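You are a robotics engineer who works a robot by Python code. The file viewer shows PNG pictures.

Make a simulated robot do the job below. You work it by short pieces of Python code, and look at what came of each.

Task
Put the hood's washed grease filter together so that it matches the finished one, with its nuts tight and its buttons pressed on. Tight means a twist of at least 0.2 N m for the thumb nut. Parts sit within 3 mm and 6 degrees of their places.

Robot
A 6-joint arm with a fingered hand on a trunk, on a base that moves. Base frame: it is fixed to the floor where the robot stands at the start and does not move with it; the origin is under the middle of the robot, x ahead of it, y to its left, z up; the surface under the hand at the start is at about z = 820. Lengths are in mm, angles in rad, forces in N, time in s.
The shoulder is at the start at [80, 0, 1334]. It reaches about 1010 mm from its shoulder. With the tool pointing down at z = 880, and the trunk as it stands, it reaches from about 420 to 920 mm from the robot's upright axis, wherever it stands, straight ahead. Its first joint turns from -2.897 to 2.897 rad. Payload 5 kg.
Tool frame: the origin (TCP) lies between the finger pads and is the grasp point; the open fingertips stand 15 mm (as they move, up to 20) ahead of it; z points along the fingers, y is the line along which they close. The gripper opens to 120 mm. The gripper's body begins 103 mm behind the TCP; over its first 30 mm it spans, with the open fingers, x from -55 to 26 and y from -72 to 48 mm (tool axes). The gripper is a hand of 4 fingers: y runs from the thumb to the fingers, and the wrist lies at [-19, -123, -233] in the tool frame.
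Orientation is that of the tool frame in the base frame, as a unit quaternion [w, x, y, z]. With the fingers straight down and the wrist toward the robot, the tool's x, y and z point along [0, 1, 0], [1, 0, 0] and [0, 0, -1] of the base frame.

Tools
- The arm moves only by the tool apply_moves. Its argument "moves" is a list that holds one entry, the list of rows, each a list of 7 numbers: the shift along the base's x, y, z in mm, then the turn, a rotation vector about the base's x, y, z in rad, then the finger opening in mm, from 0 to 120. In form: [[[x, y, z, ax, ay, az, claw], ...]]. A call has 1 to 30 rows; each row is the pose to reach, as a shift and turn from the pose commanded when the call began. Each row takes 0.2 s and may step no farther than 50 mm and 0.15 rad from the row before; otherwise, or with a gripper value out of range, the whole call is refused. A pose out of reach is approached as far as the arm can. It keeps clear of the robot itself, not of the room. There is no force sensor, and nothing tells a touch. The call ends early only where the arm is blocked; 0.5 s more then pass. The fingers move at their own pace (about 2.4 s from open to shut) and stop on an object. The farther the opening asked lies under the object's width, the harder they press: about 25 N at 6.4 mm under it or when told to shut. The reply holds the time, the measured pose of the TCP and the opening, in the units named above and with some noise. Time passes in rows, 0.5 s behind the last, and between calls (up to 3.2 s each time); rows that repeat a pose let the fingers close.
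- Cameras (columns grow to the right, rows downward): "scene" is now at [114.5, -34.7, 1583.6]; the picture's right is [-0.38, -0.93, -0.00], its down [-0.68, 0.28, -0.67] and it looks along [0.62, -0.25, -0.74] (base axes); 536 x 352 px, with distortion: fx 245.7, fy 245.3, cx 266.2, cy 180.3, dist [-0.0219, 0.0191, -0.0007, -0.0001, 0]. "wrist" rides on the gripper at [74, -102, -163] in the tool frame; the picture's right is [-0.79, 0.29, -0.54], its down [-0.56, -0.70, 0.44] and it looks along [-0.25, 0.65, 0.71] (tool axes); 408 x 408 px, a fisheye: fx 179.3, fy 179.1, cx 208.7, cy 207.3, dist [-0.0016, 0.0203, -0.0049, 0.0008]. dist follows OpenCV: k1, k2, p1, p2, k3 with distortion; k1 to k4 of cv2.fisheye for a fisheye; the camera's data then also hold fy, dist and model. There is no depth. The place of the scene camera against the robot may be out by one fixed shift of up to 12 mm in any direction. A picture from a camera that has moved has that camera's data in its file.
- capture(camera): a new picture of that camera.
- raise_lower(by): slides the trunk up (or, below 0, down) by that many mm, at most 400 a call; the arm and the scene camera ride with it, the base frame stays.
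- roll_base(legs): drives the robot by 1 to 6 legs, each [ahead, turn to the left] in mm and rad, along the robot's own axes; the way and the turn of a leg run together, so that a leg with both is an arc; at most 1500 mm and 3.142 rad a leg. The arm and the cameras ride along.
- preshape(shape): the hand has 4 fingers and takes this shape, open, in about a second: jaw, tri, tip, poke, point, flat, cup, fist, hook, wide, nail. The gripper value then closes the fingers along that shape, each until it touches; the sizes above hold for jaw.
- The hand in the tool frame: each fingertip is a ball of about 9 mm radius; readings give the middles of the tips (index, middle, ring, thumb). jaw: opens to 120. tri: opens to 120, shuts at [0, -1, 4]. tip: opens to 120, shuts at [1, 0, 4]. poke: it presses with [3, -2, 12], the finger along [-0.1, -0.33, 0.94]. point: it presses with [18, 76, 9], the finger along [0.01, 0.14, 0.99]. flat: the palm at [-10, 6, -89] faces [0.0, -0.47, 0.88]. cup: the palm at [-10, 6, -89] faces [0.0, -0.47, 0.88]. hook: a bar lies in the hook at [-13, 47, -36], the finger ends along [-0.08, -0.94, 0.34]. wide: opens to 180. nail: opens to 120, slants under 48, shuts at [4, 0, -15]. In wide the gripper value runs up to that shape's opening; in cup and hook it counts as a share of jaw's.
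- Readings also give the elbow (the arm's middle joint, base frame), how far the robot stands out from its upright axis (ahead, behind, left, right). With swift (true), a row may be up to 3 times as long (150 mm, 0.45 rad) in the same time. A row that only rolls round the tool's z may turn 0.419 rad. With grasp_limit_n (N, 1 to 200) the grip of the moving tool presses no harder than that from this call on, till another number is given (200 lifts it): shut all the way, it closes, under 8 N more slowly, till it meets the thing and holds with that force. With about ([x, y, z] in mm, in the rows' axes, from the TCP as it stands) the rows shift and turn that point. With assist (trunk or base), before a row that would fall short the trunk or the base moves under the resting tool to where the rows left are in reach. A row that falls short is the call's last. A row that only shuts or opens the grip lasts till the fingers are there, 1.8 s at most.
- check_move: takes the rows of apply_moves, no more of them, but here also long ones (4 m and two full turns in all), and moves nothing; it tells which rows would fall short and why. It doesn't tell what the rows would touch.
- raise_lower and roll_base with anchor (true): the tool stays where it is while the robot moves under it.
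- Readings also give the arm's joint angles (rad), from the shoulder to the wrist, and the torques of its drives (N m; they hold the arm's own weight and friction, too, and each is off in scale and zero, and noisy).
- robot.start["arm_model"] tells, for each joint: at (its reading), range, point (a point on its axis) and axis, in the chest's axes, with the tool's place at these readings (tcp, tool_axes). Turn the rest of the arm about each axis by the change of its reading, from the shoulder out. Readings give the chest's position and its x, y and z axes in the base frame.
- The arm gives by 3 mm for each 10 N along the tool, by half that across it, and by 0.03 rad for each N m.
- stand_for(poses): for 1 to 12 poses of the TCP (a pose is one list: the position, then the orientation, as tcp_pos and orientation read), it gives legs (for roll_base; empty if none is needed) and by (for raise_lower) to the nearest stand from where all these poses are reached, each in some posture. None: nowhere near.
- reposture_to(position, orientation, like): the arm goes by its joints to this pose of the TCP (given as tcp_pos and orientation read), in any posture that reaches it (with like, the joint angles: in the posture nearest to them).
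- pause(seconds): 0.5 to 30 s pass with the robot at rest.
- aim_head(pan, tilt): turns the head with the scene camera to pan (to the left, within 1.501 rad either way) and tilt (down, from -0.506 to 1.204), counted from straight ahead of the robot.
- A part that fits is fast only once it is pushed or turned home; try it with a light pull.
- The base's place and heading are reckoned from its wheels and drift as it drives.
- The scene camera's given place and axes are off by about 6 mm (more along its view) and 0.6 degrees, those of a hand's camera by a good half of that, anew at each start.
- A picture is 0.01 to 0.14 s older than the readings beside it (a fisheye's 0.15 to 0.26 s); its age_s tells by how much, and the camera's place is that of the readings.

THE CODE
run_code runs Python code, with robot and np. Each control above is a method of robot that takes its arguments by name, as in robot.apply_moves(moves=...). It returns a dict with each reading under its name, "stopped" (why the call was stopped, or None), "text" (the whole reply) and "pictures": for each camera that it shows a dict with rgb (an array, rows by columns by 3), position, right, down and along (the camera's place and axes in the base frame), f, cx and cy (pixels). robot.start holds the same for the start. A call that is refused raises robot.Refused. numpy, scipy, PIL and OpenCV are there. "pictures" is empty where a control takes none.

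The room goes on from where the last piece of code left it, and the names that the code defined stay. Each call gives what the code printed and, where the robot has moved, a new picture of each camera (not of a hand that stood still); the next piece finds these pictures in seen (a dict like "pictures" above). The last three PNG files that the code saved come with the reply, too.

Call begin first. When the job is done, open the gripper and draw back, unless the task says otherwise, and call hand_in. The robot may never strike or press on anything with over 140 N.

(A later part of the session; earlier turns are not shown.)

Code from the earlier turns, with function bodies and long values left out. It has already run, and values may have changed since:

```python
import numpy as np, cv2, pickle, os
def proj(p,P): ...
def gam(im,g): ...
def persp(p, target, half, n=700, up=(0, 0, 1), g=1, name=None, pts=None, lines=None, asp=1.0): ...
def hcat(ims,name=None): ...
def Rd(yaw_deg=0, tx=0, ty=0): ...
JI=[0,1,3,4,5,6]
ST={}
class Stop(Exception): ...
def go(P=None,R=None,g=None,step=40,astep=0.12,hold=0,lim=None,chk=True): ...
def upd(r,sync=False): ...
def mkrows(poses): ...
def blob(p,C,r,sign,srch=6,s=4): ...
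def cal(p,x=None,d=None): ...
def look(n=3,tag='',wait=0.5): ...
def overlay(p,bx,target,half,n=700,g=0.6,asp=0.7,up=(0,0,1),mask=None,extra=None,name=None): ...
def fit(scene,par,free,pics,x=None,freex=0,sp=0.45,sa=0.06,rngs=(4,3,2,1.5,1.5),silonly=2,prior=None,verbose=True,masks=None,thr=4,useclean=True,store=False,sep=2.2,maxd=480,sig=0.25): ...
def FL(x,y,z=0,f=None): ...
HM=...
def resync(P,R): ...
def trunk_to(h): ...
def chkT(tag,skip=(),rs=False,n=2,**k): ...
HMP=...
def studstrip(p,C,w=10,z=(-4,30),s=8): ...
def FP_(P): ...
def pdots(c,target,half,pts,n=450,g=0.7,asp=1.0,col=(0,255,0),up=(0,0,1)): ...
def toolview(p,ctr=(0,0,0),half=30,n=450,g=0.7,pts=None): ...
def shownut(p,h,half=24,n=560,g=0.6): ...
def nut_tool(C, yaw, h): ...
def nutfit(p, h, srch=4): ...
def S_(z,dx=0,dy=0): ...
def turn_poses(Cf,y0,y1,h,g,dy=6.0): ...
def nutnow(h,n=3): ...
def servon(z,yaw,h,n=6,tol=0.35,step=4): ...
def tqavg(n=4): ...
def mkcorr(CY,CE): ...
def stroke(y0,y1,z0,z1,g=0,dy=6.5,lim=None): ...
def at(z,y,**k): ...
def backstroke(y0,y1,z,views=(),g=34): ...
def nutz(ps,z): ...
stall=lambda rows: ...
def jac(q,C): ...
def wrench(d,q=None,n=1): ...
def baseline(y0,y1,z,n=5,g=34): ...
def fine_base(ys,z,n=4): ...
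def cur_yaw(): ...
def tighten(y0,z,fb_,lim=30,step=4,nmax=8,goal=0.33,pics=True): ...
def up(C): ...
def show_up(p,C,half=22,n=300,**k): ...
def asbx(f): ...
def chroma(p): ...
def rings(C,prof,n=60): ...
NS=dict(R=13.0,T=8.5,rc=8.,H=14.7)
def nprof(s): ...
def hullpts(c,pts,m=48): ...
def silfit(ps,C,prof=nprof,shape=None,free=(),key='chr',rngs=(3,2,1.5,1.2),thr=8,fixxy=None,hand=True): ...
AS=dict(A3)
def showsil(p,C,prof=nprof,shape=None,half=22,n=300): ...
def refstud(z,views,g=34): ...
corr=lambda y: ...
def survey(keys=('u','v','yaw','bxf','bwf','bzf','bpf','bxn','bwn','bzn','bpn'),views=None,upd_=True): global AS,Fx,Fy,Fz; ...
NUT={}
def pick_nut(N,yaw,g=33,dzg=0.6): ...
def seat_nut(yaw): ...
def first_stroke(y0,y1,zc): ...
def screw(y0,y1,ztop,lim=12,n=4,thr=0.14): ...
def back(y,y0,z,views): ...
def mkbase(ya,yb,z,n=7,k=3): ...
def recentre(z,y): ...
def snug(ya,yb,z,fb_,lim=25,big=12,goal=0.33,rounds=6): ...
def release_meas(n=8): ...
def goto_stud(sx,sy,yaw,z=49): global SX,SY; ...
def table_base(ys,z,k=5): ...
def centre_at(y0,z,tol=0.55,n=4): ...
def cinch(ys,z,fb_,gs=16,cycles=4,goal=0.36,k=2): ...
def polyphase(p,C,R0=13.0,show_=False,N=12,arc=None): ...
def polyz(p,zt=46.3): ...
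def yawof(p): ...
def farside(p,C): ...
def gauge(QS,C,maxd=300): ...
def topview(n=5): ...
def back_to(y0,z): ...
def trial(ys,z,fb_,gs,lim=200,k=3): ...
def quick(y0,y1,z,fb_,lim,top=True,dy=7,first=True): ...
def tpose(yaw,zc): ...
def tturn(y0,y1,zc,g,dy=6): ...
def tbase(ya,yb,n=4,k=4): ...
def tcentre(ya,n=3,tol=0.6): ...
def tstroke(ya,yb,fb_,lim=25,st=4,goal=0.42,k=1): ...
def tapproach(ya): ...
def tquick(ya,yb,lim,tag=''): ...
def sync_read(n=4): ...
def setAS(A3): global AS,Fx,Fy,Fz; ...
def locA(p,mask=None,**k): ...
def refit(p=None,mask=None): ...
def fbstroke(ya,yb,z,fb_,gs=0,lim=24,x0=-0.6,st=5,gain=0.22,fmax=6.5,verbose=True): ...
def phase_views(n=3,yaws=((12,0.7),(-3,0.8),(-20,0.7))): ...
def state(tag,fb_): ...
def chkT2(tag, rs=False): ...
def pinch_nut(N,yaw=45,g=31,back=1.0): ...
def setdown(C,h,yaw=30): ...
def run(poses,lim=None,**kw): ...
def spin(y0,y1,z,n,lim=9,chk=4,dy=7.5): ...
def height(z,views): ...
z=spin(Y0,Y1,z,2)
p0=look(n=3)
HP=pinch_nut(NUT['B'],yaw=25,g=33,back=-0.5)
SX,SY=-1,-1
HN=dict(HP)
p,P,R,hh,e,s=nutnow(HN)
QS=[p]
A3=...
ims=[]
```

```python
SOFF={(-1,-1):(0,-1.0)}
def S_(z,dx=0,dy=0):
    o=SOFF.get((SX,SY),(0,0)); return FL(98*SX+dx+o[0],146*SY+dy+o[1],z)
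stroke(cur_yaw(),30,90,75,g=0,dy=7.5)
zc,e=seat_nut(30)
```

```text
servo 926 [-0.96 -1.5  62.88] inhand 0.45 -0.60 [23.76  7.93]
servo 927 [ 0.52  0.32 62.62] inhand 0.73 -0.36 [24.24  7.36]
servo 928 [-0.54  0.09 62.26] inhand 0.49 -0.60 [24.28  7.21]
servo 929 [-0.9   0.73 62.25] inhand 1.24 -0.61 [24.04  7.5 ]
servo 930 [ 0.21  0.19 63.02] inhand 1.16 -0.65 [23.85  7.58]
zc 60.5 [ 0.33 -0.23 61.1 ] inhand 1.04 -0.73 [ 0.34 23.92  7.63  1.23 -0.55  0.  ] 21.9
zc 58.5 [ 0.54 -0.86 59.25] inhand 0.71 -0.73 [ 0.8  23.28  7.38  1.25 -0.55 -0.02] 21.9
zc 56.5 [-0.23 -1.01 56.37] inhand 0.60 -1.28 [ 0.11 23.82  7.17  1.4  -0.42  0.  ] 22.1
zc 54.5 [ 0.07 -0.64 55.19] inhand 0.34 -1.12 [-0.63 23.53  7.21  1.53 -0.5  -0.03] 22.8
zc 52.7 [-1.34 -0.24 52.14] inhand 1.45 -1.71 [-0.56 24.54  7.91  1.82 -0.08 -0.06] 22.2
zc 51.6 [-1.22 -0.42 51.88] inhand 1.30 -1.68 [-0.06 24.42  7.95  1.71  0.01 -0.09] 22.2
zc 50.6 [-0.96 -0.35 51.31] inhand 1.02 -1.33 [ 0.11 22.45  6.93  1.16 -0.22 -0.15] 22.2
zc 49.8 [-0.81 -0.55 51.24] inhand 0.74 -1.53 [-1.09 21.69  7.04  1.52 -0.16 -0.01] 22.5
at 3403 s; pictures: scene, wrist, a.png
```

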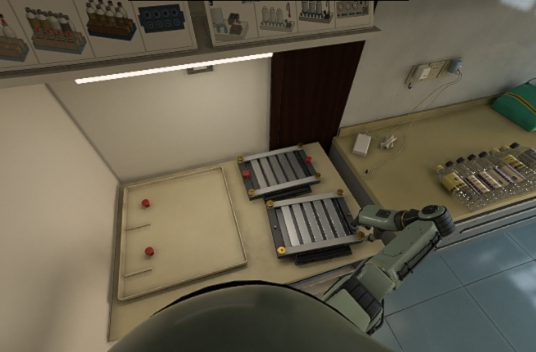

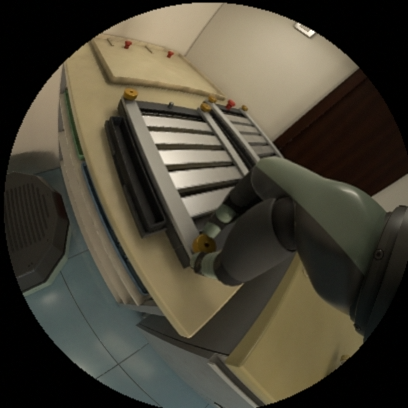

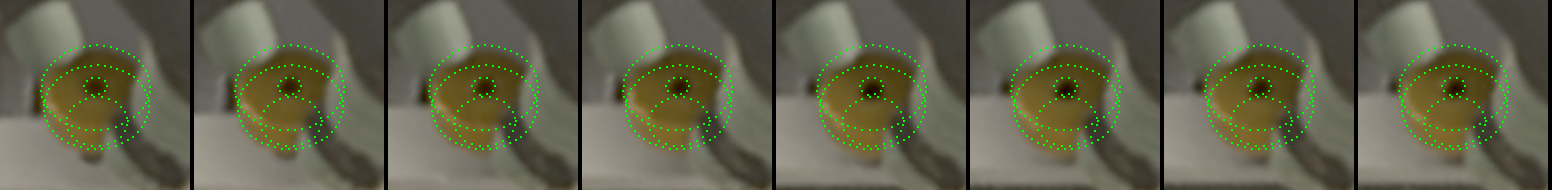

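```python
y,z=first_stroke(30,-125,50.3)
HN=dict(x=0.4,y=-0.8,z=0.6,rx=1.5,ry=0.)
ps,E=refstud(z,(-125,-80,-35,10,50)); resync(ST['cP']+E.mean(0)*0.7,ST['cR'])
print(FP_(silfit(ps,S_(50.5))[0]),nutz(ps,50.5))
z=spin(50,-125,50.5,3,chk=2); ps=height(z,(50,-35,-125))
stroke(cur_yaw(),42,z,z,g=34,dy=8)
z=spin(42,-52,z,5,chk=2); ps=height(z,(42,-5,-52))
hcat([persp(cal(q),S_(45),22,300,g=0.7) for q in ps],'a.png');
```

```text
-22 zc 50.16 [-0.9   0.03 51.14] inhand -0.16 -1.21 [ 0.27 17.7   7.41  0.88  0.49 -0.01] 21.5
-73 zc 50.01 [-0.82  0.61 51.18] inhand -0.68 -0.74 [ 0.18 16.81  9.4   0.06  1.51  0.02] 21.9
-125 zc 49.87 [-0.01  0.53 50.63] inhand -0.02 0.59 [-1.14 18.45  7.24 -0.68  0.23  0.04] 22.7
pull: rose 1.0 of 3, force [-0.7  0.2  4.9]
-125 [1.2 1.2 0.1] read [ 1.8 -0.6  0.2] yaw 0.26
-80 [1.6 0.5 1. ] read [ 2.7 -0.5  1.4] yaw 0.08
-35 [1.3 0.3 1.3] read [ 2.6 -0.5  1.5] yaw 0.36
10 [0.8 0.5 1.3] read [2.5 0.9 1.5] yaw 0.13
50 [ 1.  -0.1  1. ] read [2.6 0.3 1.2] yaw 0.10
[ -97.81 -146.99   50.11] (array([-0.4 , -0.16, 50.33]), np.float64(0.3))
50.0(g22 x1,-1 J-0.16) 49.5(g20 x1,-1 J-0.09) 49.0(g22 x1,1 J0.00) 
gauge [ -98.   -147.     48.59] hole [-0.3  -0.23 48.62]
48.8(g21 x2,0 J0.03) 48.5(g19 x1,-0 J0.01) 48.3(g20 x1,-1 J-0.19) 48.0(g18 x1,0 J0.14) 47.7(g20 x1,1 J-0.01) 
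gauge [ -98.   -147.     47.76] hole [-0.32 -0.42 47.48]
at 3544 s; pictures: scene, wrist, a.png
```

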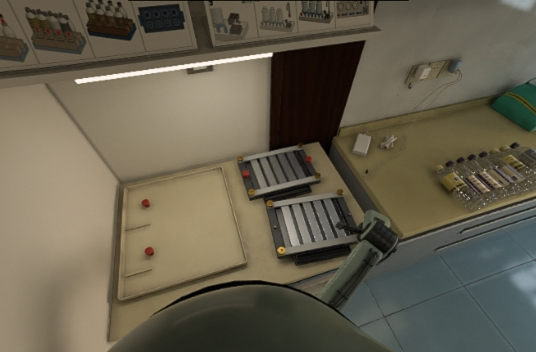

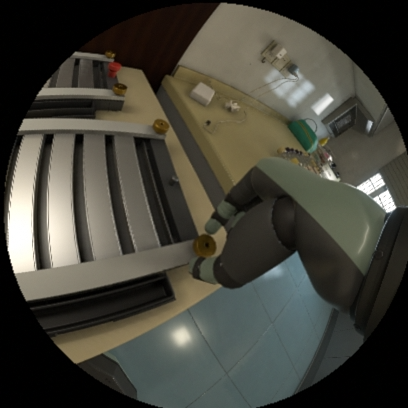

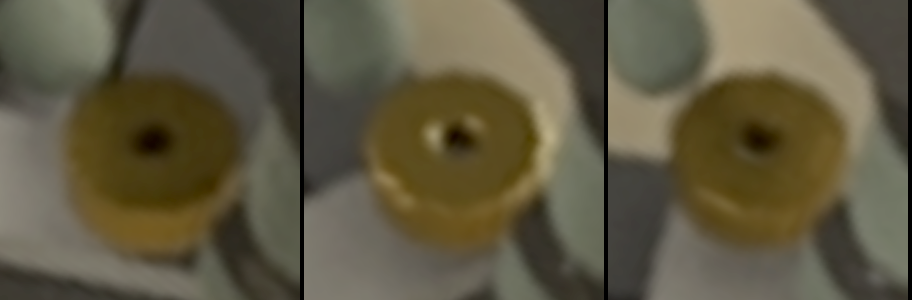

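```python
go(ST['cP']+[0,0,65],step=12); go(FL(-50,-40,115),Rd(-10),step=35); upd(robot.preshape(shape='tri')); go(g=34,hold=1); HN=dict(x=0.3,y=1.2,z=0.8,rx=1.5,ry=0.)
p=look(n=3); refit(p)
goto_stud(-1,1,20)
for ya,yb in ((20,48),(20,-30)):
    ps=turn_poses(lambda y,s:S_(47),ya,yb,HN,34,dy=4); print(robot.check_move(moves=[mkrows(ps)])['text'][:150])
```

```text
refit: support 0.73 {'u': 0.01, 'v': -0.9, 'yaw': 0.04}
arrive [-0.66 -0.97  0.51]
near [ 0.93 -0.06  0.29]
every row is in reach
fingertips at the last pose, as now bent (base frame): [[628.0, -332.0, 866.0], [641.0, -349.0, 866.0], [625.0, -388.0, 935.0], 
would fall short: row 10, 11, 12, 13 (row 10: the arm would meet the robot's body; short by 0.0 mm and 0.07 rad; the last pose is in reach with the tr
at 3556 s; pictures: scene, wrist
```

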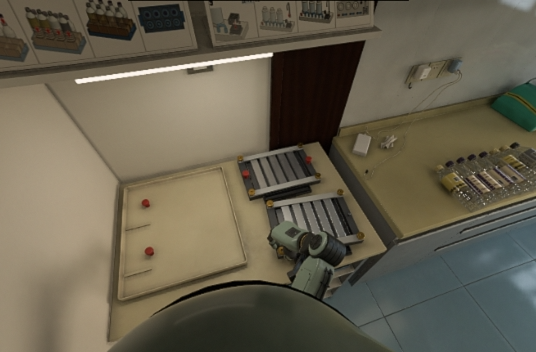

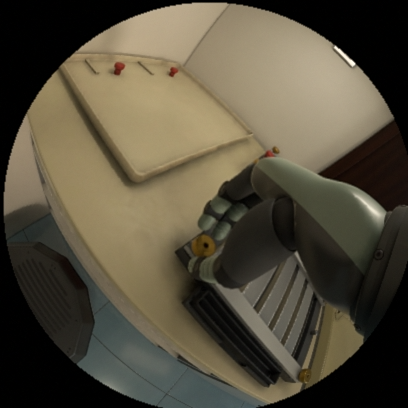

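```python
import time, inspect
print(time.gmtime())
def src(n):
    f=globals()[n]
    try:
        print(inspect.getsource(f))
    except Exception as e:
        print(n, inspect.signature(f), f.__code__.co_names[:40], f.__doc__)
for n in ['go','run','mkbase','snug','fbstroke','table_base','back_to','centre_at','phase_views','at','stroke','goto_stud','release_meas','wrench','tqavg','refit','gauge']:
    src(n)
print(SX,SY,HN,cP,cur_yaw())
```

```text
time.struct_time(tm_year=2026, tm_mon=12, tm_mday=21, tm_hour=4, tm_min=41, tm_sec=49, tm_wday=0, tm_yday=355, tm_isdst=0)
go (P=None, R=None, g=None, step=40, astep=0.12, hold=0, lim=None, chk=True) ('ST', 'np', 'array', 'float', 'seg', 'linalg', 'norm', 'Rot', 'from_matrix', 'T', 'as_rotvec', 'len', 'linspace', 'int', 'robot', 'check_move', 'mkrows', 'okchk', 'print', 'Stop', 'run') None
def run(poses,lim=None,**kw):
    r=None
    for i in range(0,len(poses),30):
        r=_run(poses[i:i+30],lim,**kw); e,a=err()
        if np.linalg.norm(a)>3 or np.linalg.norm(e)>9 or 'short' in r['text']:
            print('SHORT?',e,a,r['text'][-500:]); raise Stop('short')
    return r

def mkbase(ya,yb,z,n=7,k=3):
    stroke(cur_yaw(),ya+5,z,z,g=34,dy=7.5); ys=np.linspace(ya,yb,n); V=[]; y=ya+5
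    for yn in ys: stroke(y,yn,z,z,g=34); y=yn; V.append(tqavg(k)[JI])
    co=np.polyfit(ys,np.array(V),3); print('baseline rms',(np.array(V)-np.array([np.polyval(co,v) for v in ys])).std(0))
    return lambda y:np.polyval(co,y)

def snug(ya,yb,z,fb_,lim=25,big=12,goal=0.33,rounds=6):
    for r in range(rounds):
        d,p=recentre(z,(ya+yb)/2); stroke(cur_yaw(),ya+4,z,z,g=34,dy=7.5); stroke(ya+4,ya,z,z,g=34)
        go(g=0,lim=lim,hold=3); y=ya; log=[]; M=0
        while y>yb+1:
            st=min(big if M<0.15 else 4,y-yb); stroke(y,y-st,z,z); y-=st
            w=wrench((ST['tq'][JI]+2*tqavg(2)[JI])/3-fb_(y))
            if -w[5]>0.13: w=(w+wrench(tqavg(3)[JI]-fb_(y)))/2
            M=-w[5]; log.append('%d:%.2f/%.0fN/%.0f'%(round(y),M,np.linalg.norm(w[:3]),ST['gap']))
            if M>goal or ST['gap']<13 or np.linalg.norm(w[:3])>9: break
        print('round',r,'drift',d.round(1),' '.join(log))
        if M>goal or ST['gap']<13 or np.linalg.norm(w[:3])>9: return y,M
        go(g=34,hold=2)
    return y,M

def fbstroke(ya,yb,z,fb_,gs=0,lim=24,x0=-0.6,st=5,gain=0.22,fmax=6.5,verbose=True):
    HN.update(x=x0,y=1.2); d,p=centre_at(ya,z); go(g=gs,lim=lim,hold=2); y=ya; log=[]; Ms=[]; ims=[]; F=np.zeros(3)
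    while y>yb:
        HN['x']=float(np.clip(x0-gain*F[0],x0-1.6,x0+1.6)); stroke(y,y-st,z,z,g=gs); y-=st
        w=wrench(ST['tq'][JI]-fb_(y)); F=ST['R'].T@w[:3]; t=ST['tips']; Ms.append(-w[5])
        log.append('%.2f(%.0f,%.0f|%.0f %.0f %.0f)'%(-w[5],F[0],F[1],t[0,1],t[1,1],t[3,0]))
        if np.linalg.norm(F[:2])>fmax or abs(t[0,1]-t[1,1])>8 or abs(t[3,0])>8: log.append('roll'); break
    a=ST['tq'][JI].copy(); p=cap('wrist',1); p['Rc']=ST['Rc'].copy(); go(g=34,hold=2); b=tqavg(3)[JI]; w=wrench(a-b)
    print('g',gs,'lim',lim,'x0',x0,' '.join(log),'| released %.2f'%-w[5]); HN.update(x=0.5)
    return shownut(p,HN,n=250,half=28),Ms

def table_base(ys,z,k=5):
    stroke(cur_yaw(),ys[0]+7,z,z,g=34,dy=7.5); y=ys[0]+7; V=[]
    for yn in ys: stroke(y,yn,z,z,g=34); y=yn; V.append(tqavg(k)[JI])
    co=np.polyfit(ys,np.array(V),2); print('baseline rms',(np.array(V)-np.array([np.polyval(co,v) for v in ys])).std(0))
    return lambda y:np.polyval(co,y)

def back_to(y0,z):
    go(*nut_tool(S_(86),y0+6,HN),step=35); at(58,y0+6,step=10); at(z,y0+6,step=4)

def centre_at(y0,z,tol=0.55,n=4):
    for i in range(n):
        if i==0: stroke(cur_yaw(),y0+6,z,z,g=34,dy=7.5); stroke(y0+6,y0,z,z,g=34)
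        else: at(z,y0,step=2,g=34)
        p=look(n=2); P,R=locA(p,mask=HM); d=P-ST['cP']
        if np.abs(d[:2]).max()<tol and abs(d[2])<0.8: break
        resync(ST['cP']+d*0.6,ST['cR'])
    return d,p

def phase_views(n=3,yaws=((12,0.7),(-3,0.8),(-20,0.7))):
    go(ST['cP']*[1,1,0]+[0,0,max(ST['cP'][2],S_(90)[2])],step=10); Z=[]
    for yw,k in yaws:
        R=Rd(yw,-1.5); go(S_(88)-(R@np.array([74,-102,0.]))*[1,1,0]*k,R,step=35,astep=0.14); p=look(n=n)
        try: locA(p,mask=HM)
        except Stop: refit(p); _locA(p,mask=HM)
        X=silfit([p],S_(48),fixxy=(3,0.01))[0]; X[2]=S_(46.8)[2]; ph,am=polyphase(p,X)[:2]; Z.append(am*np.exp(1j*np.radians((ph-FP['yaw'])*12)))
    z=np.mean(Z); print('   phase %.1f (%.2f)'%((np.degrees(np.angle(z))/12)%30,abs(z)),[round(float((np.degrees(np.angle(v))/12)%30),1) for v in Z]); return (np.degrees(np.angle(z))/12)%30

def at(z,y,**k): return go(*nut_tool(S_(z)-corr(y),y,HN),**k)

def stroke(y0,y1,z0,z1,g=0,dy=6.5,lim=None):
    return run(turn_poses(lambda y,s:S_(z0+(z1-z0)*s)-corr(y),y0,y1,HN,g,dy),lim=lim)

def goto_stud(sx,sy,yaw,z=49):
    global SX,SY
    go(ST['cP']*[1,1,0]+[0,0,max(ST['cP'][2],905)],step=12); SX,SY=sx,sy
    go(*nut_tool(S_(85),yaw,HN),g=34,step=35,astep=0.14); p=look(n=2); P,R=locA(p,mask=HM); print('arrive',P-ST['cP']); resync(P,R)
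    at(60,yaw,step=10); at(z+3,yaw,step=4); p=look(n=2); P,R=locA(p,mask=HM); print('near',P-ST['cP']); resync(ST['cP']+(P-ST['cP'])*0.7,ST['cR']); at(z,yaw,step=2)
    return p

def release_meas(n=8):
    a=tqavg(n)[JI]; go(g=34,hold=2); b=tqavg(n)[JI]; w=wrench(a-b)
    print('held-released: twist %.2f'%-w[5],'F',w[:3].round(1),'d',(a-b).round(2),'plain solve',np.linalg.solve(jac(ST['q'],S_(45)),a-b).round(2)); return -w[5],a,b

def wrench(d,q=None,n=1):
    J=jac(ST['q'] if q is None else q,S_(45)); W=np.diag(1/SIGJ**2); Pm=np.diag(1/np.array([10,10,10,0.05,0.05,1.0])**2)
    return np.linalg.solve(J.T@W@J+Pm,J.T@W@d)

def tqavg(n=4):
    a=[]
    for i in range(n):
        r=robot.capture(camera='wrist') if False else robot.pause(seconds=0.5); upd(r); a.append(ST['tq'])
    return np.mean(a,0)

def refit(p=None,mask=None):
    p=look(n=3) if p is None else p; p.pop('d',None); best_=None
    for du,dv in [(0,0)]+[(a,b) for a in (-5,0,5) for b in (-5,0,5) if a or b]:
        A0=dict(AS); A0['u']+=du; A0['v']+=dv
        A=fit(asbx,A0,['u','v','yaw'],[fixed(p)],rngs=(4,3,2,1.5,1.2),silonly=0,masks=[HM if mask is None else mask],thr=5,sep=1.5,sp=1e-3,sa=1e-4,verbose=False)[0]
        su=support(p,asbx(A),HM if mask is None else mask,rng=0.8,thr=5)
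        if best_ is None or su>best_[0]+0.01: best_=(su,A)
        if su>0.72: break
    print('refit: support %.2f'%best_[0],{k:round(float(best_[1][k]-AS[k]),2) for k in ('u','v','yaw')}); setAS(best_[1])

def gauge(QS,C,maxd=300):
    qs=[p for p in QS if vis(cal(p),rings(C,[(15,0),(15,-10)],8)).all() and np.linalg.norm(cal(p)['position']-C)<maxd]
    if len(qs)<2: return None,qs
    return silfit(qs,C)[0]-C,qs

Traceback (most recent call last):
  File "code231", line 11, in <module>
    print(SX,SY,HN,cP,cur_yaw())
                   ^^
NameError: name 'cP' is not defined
at 3556 s; pictures: none, as the robot has not moved
```

```python
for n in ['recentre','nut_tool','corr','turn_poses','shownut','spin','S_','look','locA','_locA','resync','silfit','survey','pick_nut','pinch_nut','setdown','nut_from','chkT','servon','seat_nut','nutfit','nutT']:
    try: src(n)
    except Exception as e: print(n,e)
print(SX,SY,HN,ST['cP'],cur_yaw())
```

```text
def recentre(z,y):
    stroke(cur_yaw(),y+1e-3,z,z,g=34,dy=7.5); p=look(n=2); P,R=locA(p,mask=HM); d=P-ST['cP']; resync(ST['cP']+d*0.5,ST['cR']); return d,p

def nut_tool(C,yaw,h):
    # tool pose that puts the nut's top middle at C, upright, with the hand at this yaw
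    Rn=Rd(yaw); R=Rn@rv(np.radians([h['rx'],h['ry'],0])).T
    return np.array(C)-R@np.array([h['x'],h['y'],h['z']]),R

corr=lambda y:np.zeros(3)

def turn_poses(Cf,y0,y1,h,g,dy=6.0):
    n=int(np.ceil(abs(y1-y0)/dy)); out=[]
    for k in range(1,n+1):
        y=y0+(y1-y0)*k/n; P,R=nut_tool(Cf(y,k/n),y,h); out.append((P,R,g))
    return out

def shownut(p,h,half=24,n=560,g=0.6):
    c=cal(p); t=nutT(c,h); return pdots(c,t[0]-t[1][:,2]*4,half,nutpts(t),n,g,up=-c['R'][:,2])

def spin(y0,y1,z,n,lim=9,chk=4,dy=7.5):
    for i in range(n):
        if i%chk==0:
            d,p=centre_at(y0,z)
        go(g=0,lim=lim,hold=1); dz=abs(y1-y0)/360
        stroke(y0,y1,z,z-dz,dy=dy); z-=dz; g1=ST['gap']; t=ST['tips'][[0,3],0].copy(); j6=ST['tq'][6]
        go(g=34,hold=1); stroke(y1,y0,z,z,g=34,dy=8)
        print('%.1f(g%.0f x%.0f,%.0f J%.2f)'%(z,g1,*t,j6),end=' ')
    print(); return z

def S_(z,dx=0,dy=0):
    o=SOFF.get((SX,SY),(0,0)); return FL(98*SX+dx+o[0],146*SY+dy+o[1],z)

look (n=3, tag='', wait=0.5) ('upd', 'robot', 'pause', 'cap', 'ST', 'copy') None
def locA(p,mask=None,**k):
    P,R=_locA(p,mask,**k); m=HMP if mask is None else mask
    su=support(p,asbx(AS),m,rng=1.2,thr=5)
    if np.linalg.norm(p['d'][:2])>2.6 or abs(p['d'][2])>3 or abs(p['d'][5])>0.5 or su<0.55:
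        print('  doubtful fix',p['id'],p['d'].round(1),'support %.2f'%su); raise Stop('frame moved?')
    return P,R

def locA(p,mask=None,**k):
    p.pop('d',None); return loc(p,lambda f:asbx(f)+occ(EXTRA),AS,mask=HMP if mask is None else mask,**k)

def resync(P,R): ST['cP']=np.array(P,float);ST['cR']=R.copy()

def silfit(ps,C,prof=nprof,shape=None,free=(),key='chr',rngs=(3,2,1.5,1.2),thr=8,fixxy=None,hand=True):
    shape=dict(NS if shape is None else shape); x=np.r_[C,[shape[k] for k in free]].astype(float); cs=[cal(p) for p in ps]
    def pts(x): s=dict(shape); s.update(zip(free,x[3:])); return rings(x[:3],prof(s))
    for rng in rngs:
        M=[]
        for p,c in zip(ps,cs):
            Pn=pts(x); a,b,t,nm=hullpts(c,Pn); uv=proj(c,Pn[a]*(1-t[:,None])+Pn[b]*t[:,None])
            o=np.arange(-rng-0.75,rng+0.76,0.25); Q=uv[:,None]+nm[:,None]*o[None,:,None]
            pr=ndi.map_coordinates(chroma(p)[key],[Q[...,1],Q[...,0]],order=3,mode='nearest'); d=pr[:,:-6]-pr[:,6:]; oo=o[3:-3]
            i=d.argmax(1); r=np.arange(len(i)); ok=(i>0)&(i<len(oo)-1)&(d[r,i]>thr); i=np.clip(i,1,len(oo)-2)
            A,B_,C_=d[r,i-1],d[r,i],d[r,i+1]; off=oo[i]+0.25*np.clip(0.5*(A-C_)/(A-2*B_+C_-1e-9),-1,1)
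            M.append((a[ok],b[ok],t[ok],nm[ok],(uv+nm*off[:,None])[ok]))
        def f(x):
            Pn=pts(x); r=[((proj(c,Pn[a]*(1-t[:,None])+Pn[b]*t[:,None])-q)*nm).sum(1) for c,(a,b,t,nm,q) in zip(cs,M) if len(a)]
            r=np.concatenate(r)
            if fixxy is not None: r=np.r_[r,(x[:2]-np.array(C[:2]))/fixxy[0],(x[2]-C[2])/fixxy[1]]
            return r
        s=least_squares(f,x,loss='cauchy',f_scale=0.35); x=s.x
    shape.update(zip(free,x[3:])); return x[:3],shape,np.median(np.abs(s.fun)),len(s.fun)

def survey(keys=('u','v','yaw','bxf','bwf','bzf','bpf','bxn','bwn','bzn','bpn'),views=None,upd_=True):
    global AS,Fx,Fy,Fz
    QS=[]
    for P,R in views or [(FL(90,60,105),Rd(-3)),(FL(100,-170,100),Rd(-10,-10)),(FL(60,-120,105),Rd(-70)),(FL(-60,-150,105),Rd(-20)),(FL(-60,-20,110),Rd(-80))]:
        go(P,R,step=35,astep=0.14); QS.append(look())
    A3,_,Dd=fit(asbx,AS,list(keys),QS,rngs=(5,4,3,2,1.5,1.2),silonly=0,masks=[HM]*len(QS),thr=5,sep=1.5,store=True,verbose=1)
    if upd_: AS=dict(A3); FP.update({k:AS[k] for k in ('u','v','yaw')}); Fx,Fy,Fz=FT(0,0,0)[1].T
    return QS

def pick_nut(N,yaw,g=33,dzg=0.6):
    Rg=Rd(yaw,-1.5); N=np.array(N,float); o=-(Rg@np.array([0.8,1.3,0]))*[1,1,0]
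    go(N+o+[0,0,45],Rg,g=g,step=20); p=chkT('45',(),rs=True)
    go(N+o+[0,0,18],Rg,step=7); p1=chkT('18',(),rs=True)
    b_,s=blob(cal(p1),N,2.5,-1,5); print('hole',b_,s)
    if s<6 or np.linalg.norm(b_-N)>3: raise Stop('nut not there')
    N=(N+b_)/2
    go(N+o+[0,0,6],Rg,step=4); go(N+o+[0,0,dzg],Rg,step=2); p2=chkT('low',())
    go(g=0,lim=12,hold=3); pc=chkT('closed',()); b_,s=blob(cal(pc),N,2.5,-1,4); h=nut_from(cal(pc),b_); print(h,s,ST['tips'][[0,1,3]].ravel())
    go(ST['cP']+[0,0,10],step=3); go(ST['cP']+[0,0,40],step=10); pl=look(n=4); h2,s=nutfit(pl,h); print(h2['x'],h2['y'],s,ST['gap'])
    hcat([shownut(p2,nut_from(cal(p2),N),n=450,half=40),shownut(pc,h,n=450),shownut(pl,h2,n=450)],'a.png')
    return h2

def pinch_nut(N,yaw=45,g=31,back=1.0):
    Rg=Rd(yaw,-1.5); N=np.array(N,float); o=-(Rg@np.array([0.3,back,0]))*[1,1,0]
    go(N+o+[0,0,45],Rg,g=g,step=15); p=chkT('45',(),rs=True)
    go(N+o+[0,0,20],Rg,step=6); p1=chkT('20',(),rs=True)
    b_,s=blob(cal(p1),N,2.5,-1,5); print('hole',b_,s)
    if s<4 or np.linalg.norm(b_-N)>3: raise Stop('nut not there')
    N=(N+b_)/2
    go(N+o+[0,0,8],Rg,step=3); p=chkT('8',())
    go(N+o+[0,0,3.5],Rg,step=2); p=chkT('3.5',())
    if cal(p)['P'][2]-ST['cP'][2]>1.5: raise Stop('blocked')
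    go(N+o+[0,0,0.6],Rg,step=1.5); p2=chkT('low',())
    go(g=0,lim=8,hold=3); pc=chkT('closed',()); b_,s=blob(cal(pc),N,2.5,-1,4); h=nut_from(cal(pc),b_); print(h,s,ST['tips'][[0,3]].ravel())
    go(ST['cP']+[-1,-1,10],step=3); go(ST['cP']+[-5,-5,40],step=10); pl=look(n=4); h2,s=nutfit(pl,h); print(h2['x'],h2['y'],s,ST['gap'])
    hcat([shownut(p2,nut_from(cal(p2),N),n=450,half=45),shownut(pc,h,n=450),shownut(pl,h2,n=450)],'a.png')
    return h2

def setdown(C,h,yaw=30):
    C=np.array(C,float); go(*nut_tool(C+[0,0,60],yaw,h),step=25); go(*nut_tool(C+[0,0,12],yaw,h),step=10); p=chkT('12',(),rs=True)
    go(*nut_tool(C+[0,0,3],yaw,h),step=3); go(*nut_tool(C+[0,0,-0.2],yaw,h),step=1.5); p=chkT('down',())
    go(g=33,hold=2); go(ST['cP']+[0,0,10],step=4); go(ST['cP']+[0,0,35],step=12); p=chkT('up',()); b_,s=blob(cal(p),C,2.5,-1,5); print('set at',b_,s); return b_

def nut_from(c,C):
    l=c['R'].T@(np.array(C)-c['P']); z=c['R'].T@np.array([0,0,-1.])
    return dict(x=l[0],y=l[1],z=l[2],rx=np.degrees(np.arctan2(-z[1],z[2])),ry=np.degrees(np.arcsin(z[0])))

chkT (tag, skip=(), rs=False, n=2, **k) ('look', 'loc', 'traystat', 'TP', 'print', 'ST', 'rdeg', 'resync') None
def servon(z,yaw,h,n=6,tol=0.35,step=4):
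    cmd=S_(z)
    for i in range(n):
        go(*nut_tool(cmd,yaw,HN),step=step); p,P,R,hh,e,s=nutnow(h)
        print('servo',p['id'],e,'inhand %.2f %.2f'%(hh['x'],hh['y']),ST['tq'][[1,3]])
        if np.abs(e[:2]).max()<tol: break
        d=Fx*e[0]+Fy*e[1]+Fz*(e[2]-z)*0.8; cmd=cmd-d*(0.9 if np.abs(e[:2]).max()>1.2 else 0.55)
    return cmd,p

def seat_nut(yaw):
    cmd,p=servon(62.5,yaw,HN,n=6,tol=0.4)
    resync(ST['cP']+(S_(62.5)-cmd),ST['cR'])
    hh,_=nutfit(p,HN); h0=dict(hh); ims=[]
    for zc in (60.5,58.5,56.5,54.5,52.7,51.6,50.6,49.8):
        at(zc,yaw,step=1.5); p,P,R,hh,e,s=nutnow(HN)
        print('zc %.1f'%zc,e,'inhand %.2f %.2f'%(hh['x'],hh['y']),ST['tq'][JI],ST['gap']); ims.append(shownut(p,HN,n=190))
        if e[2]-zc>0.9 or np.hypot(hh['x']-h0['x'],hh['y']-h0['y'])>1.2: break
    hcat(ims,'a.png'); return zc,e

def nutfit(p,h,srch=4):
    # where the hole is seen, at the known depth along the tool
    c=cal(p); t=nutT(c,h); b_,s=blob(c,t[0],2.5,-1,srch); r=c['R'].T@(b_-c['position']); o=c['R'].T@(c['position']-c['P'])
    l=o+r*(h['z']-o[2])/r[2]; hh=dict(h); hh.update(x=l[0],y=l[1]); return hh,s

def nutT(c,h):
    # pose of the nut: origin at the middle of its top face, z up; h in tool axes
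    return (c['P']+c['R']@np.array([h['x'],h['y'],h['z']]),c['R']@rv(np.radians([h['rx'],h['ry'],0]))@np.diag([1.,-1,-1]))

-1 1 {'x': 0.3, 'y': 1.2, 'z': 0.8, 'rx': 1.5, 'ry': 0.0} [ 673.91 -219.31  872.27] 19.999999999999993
at 3556 s; pictures: none, as the robot has not moved
```

```python
p=look(n=2); 
from PIL import Image
Image.fromarray(p['rgb']).resize((816,816),Image.LANCZOS).save('w.png')
s=robot.capture(camera='scene'); Image.fromarray(s['pictures']['scene']['rgb']).resize((1072,704),Image.LANCZOS).save('s.png')
print(ST['cP'],ST['gap'],ST['q'])
```

```text
[ 673.91 -219.31  872.27] 31.9 [ 0.83 -0.14  0.    2.02  0.62 -1.59 -1.09]
at 3557 s; pictures: scene, wrist, w.png, s.png
```

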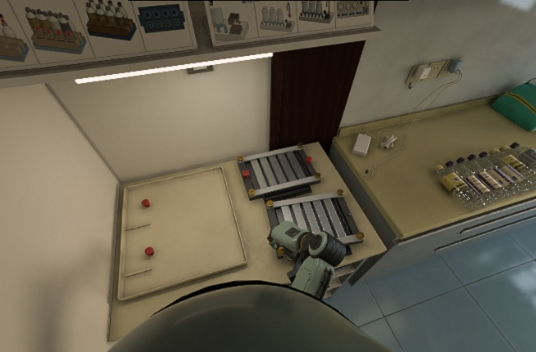

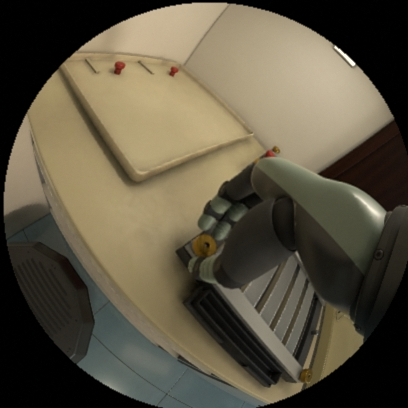

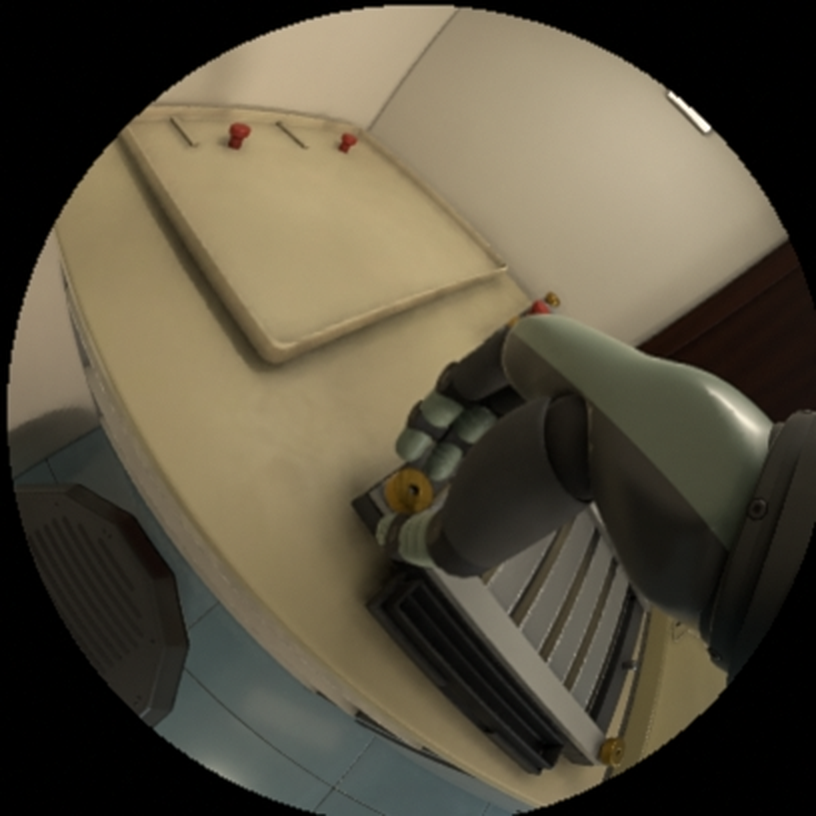

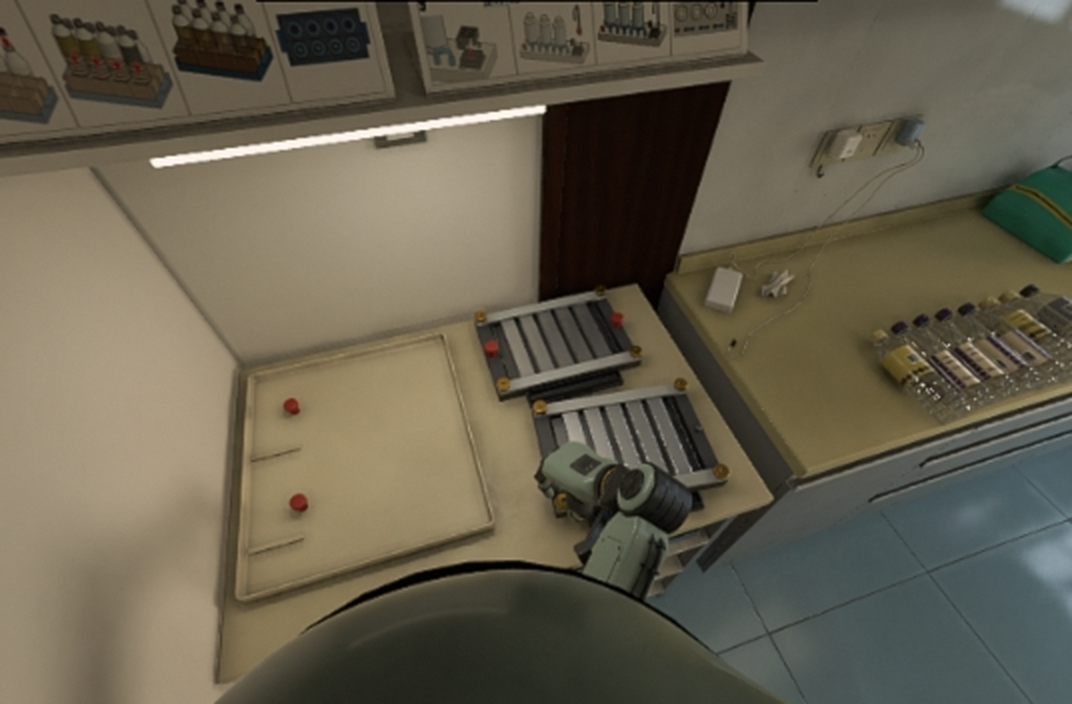

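```python
print({k:round(float(v),1) for k,v in AS.items() if k.startswith('b')})
zt=47.0
at(zt,20,step=1.5,g=34)
fb=mkbase(34,-10,zt)
y,M=snug(34,-10,zt,fb,lim=20,goal=0.2,rounds=3)
print(y,M,ST['gap'],ST['tips'].round(0))
p=look(n=2); hcat([shownut(p,HN,n=500,half=45)],'a.png')
```

```text
{'b': 159.9, 'bi': 132.4, 'bxf': 98.2, 'byf': 0.0, 'bwf': 0.0, 'bzf': 32.4, 'bxn': -97.3, 'byn': 0.0, 'bwn': 0.0, 'bzn': 32.2, 'bW': 24.2, 'bL': 316.0, 'bT': 8.0, 'bpf': 0.3, 'bpn': 0.1}
baseline rms [0.24 0.12 0.16 0.02 0.   0.02]
round 0 drift [0.4 0.  0.3] 22:0.04/1N/14 10:-0.01/2N/13 -2:-0.07/3N/14 -10:0.04/3N/14
round 1 drift [0.2 0.2 0.3] 22:-0.01/3N/18 10:0.02/6N/17 -2:0.10/4N/18 -10:-0.01/6N/18
round 2 drift [-0.8  0.6  0.2] 22:0.04/1N/19 10:-0.01/1N/19 -2:0.02/1N/19 -10:0.01/0N/19
-10 0.010478446426735559 36.4 [[ 11.  26.   5.]
 [-11.  26.   4.]
 [-33.  -9. -66.]
 [ -0. -27.   3.]]
at 3618 s; pictures: scene, wrist, a.png
```

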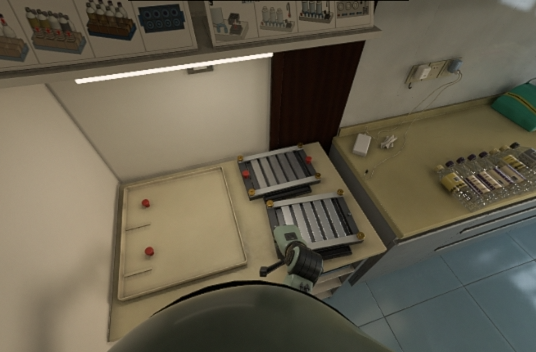

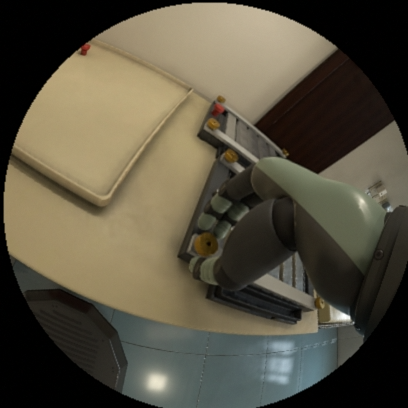

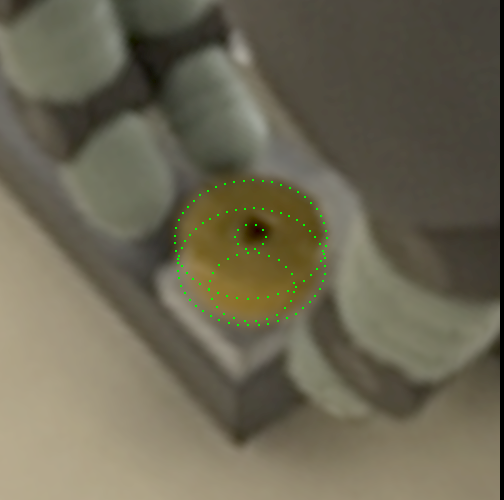

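```python
y,M=snug(34,-10,zt,fb,lim=18,goal=0.18,rounds=4)
print(y,M,ST['gap'],ST['tips'].round(0))
p=look(n=2); hcat([shownut(p,HN,n=500,half=45)],'a.png')
```

```text
round 0 drift [-0.4  0.6  0.1] 22:0.05/1N/20 10:-0.02/1N/19 -2:-0.00/0N/20 -10:0.07/1N/19
round 1 drift [ 0.1  0.5 -0.2] 22:-0.00/1N/16 10:0.04/1N/16 -2:-0.01/1N/16 -10:0.04/2N/17
round 2 drift [-0.2  0.5  0.4] 22:0.03/1N/17 10:0.06/1N/18 -2:0.04/1N/18 -10:0.00/0N/18
round 3 drift [-0.1 -0.1 -0.2] 22:0.02/1N/19 10:0.01/1N/19 -2:-0.08/1N/20 -10:0.03/3N/20
-10 0.03315694578726475 35.6 [[ 11.  26.   3.]
 [-12.  26.   6.]
 [-33.  -8. -66.]
 [ -2. -27.   3.]]
at 3675 s; pictures: scene, wrist, a.png
```

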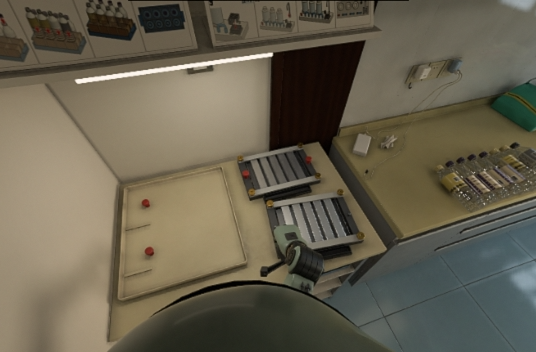

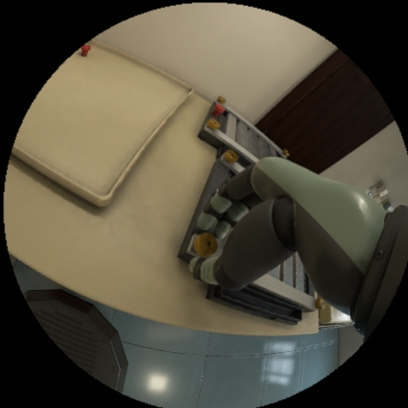

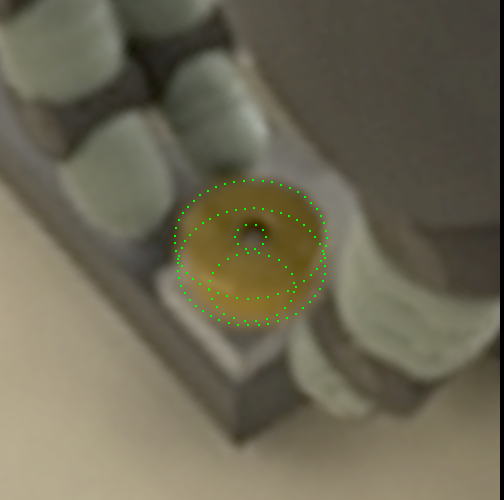

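```python
zt=46.6
y,M=snug(34,-10,zt,fb,lim=18,goal=0.18,rounds=3)
print(y,M,ST['gap'],ST['tips'].round(0))
p=look(n=2); hcat([shownut(p,HN,n=500,half=45)],'a.png')
```

```text
round 0 drift [-0.6 -0.3 -0.2] 22:-0.00/1N/17 10:0.04/3N/16 -2:-0.02/3N/16 -10:0.06/3N/16
round 1 drift [ 0.2  0.9 -0.4] 22:0.02/3N/17 10:0.05/1N/17 -2:-0.03/2N/18 -10:0.04/3N/18
round 2 drift [-0.4 -0.1  0.5] 22:0.01/1N/19 10:0.04/1N/18 -2:-0.01/2N/18 -10:0.07/2N/19
-10 0.07434387173036903 35.5 [[ 12.  26.   4.]
 [-12.  27.   4.]
 [-32.  -8. -66.]
 [ -0. -26.   3.]]
at 3719 s; pictures: scene, wrist, a.png
```

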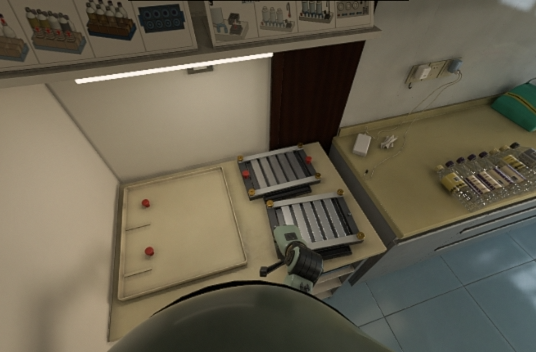

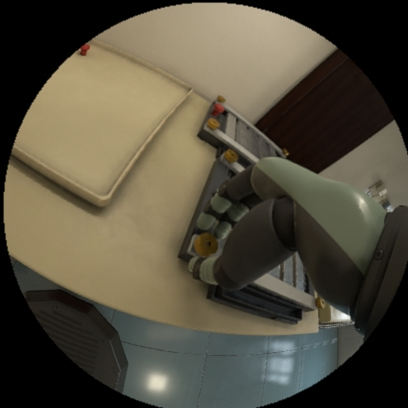

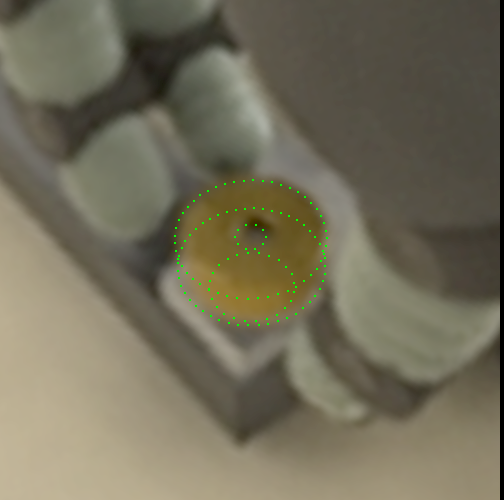

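```python
go(ST['cP']*[1,1,0]+[0,0,S_(95)[2]],step=8)
QS=survey(views=[(FL(-70,150,100),Rd(20)),(FL(-40,200,95),Rd(-3)),(FL(-60,-20,110),Rd(-10)),(FL(-60,-150,105),Rd(-20)),(FL(-20,-80,100),Rd(10)),(FL(90,60,105),Rd(-3)),(FL(100,-170,100),Rd(-10,-10))])
for sx in (1,-1):
    for sy in (1,-1):
        d,qs=gauge(QS,FL(98*sx,146*sy,48)); print(sx,sy,None if d is None else (d+[0,0,48]).round(1),len(qs))
```

```text
u=756.09(0.19) v=-374.68(0.18) yaw=-6.51(0.03) bxf=98.28(0.35) bwf=0.02(0.11) bzf=33.14(0.37) bpf=0.15(0.15) bxn=-97.59(0.11) bwn=-0.10(0.05) bzn=33.26(0.33) bpn=-0.61(0.13)
D rms [0.48 0.42 0.47 0.03 0.04 0.03] med 0.13749470230241415
1 1 None 1
1 -1 None 1
-1 1 [ 0.2 -0.4 48. ] 3
-1 -1 None 1
at 3735 s; pictures: scene, wrist
```

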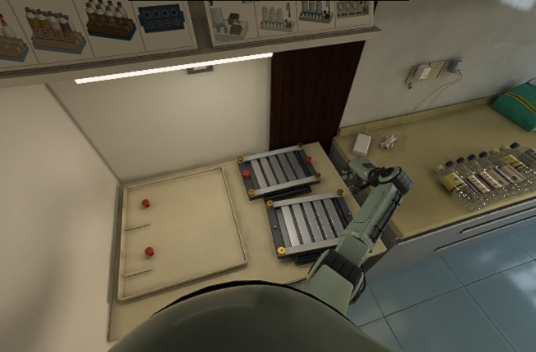

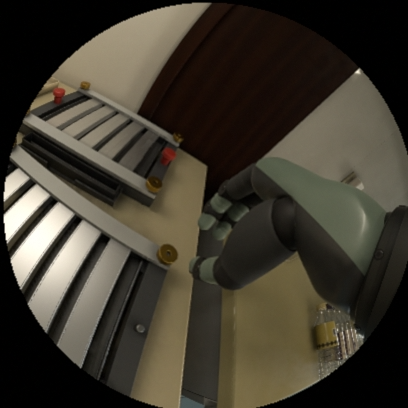

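```python
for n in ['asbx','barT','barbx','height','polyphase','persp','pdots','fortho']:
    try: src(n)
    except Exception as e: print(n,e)
Q2=[]
for P,R in [(FL(-20,-200,100),Rd(-10)),(FL(-70,-170,95),Rd(-40)),(FL(-100,-100,95),Rd(-70)),(FL(-60,-130,95),Rd(10)),(FL(-60,-200,95),Rd(-25))]:
    go(P,R,step=35,astep=0.14); p=look(); 
    try: locA(p,mask=HM)
    except Stop: print('doubt')
    Q2.append(p)
d,qs=gauge(Q2+QS,FL(-98,-146,48)); print(None if d is None else (d+[0,0,48]).round(1),len(qs))
```

```text
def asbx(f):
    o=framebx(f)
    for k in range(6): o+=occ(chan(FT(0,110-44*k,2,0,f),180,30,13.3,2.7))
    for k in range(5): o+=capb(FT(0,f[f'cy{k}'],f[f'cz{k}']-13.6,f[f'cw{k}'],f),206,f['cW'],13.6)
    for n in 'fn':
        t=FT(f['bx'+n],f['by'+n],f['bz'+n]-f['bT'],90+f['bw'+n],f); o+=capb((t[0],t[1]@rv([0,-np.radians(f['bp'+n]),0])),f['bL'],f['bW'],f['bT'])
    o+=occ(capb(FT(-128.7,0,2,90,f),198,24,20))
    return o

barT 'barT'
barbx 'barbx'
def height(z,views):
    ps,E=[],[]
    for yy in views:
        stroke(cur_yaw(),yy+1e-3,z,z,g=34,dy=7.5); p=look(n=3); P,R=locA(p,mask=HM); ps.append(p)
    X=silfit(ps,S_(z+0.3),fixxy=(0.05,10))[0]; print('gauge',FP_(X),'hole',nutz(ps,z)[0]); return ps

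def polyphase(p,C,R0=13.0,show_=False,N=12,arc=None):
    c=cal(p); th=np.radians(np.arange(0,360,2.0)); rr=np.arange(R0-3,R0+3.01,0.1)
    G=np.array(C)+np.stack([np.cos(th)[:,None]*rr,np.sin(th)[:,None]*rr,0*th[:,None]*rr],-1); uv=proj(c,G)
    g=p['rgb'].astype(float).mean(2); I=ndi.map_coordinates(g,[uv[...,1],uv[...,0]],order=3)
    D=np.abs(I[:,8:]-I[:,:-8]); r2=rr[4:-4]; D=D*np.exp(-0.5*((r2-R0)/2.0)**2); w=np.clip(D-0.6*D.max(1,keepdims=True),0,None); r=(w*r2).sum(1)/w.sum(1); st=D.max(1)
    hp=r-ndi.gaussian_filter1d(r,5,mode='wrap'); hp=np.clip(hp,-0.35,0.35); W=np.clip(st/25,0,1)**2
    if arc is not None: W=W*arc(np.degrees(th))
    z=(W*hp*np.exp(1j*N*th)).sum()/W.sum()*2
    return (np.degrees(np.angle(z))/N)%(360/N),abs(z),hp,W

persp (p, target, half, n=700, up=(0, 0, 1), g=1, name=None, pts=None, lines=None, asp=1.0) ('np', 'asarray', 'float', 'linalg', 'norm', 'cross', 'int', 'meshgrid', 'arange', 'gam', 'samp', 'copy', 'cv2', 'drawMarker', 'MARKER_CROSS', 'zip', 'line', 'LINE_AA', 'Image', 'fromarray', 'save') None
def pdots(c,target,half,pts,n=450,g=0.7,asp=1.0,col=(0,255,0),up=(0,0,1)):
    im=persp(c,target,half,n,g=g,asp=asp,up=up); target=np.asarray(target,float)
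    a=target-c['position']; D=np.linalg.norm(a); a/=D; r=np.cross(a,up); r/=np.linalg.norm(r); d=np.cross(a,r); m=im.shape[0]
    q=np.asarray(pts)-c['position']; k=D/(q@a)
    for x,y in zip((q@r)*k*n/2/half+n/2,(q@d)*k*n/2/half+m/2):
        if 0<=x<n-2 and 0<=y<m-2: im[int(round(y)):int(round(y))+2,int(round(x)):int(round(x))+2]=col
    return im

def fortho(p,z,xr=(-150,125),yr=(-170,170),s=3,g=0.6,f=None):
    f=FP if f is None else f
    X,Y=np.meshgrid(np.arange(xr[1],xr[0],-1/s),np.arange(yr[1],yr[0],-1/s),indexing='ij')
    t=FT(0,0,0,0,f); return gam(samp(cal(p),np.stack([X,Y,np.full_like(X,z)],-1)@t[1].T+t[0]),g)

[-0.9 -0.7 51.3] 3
at 3746 s; pictures: scene, wrist
```

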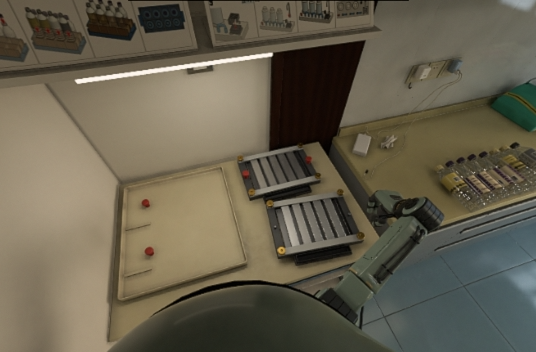

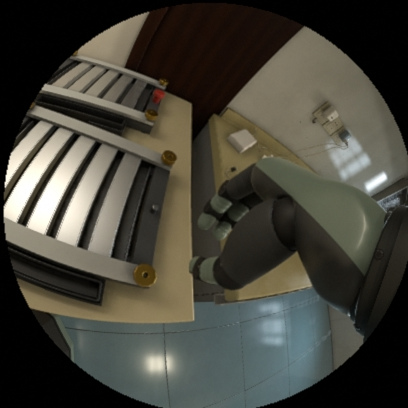

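```python
C=FL(-98,-146.7,47.6)
ims=[]
for p in Q2+QS:
    c=cal(p)
    if np.linalg.norm(c['position']-C)<420:
        uv=proj(c,C[None])[0]
        if np.hypot(uv[0]-208,uv[1]-207)<195:
            ims.append(pdots(c,C-[0,0,12],35,rings(C,nprof(NS)),n=380,g=0.6)); print(p['id'],(c['position']-C).round(0),uv.round(0))
print(len(ims))
while len(ims)%4: ims.append(np.zeros_like(ims[0]))
Image.fromarray(np.vstack([np.hstack(ims[i:i+4]) for i in range(0,len(ims),4)]).astype(np.uint8)).save('a.png')
```

```text
988 [-16.  25. 209.] [124. 291.]
989 [ -6.  94. 204.] [175. 276.]
990 [ 38. 166. 205.] [210. 236.]
991 [-71.  66. 205.] [179. 284.]
992 [-30.  51. 204.] [145. 274.]
981 [-58. 325. 210.] [277. 386.]
983 [-32. 211. 220.] [244. 309.]
984 [-32.  94. 215.] [177. 282.]
985 [-27. 110. 210.] [188. 331.]
9
at 3746 s; pictures: a.png
```

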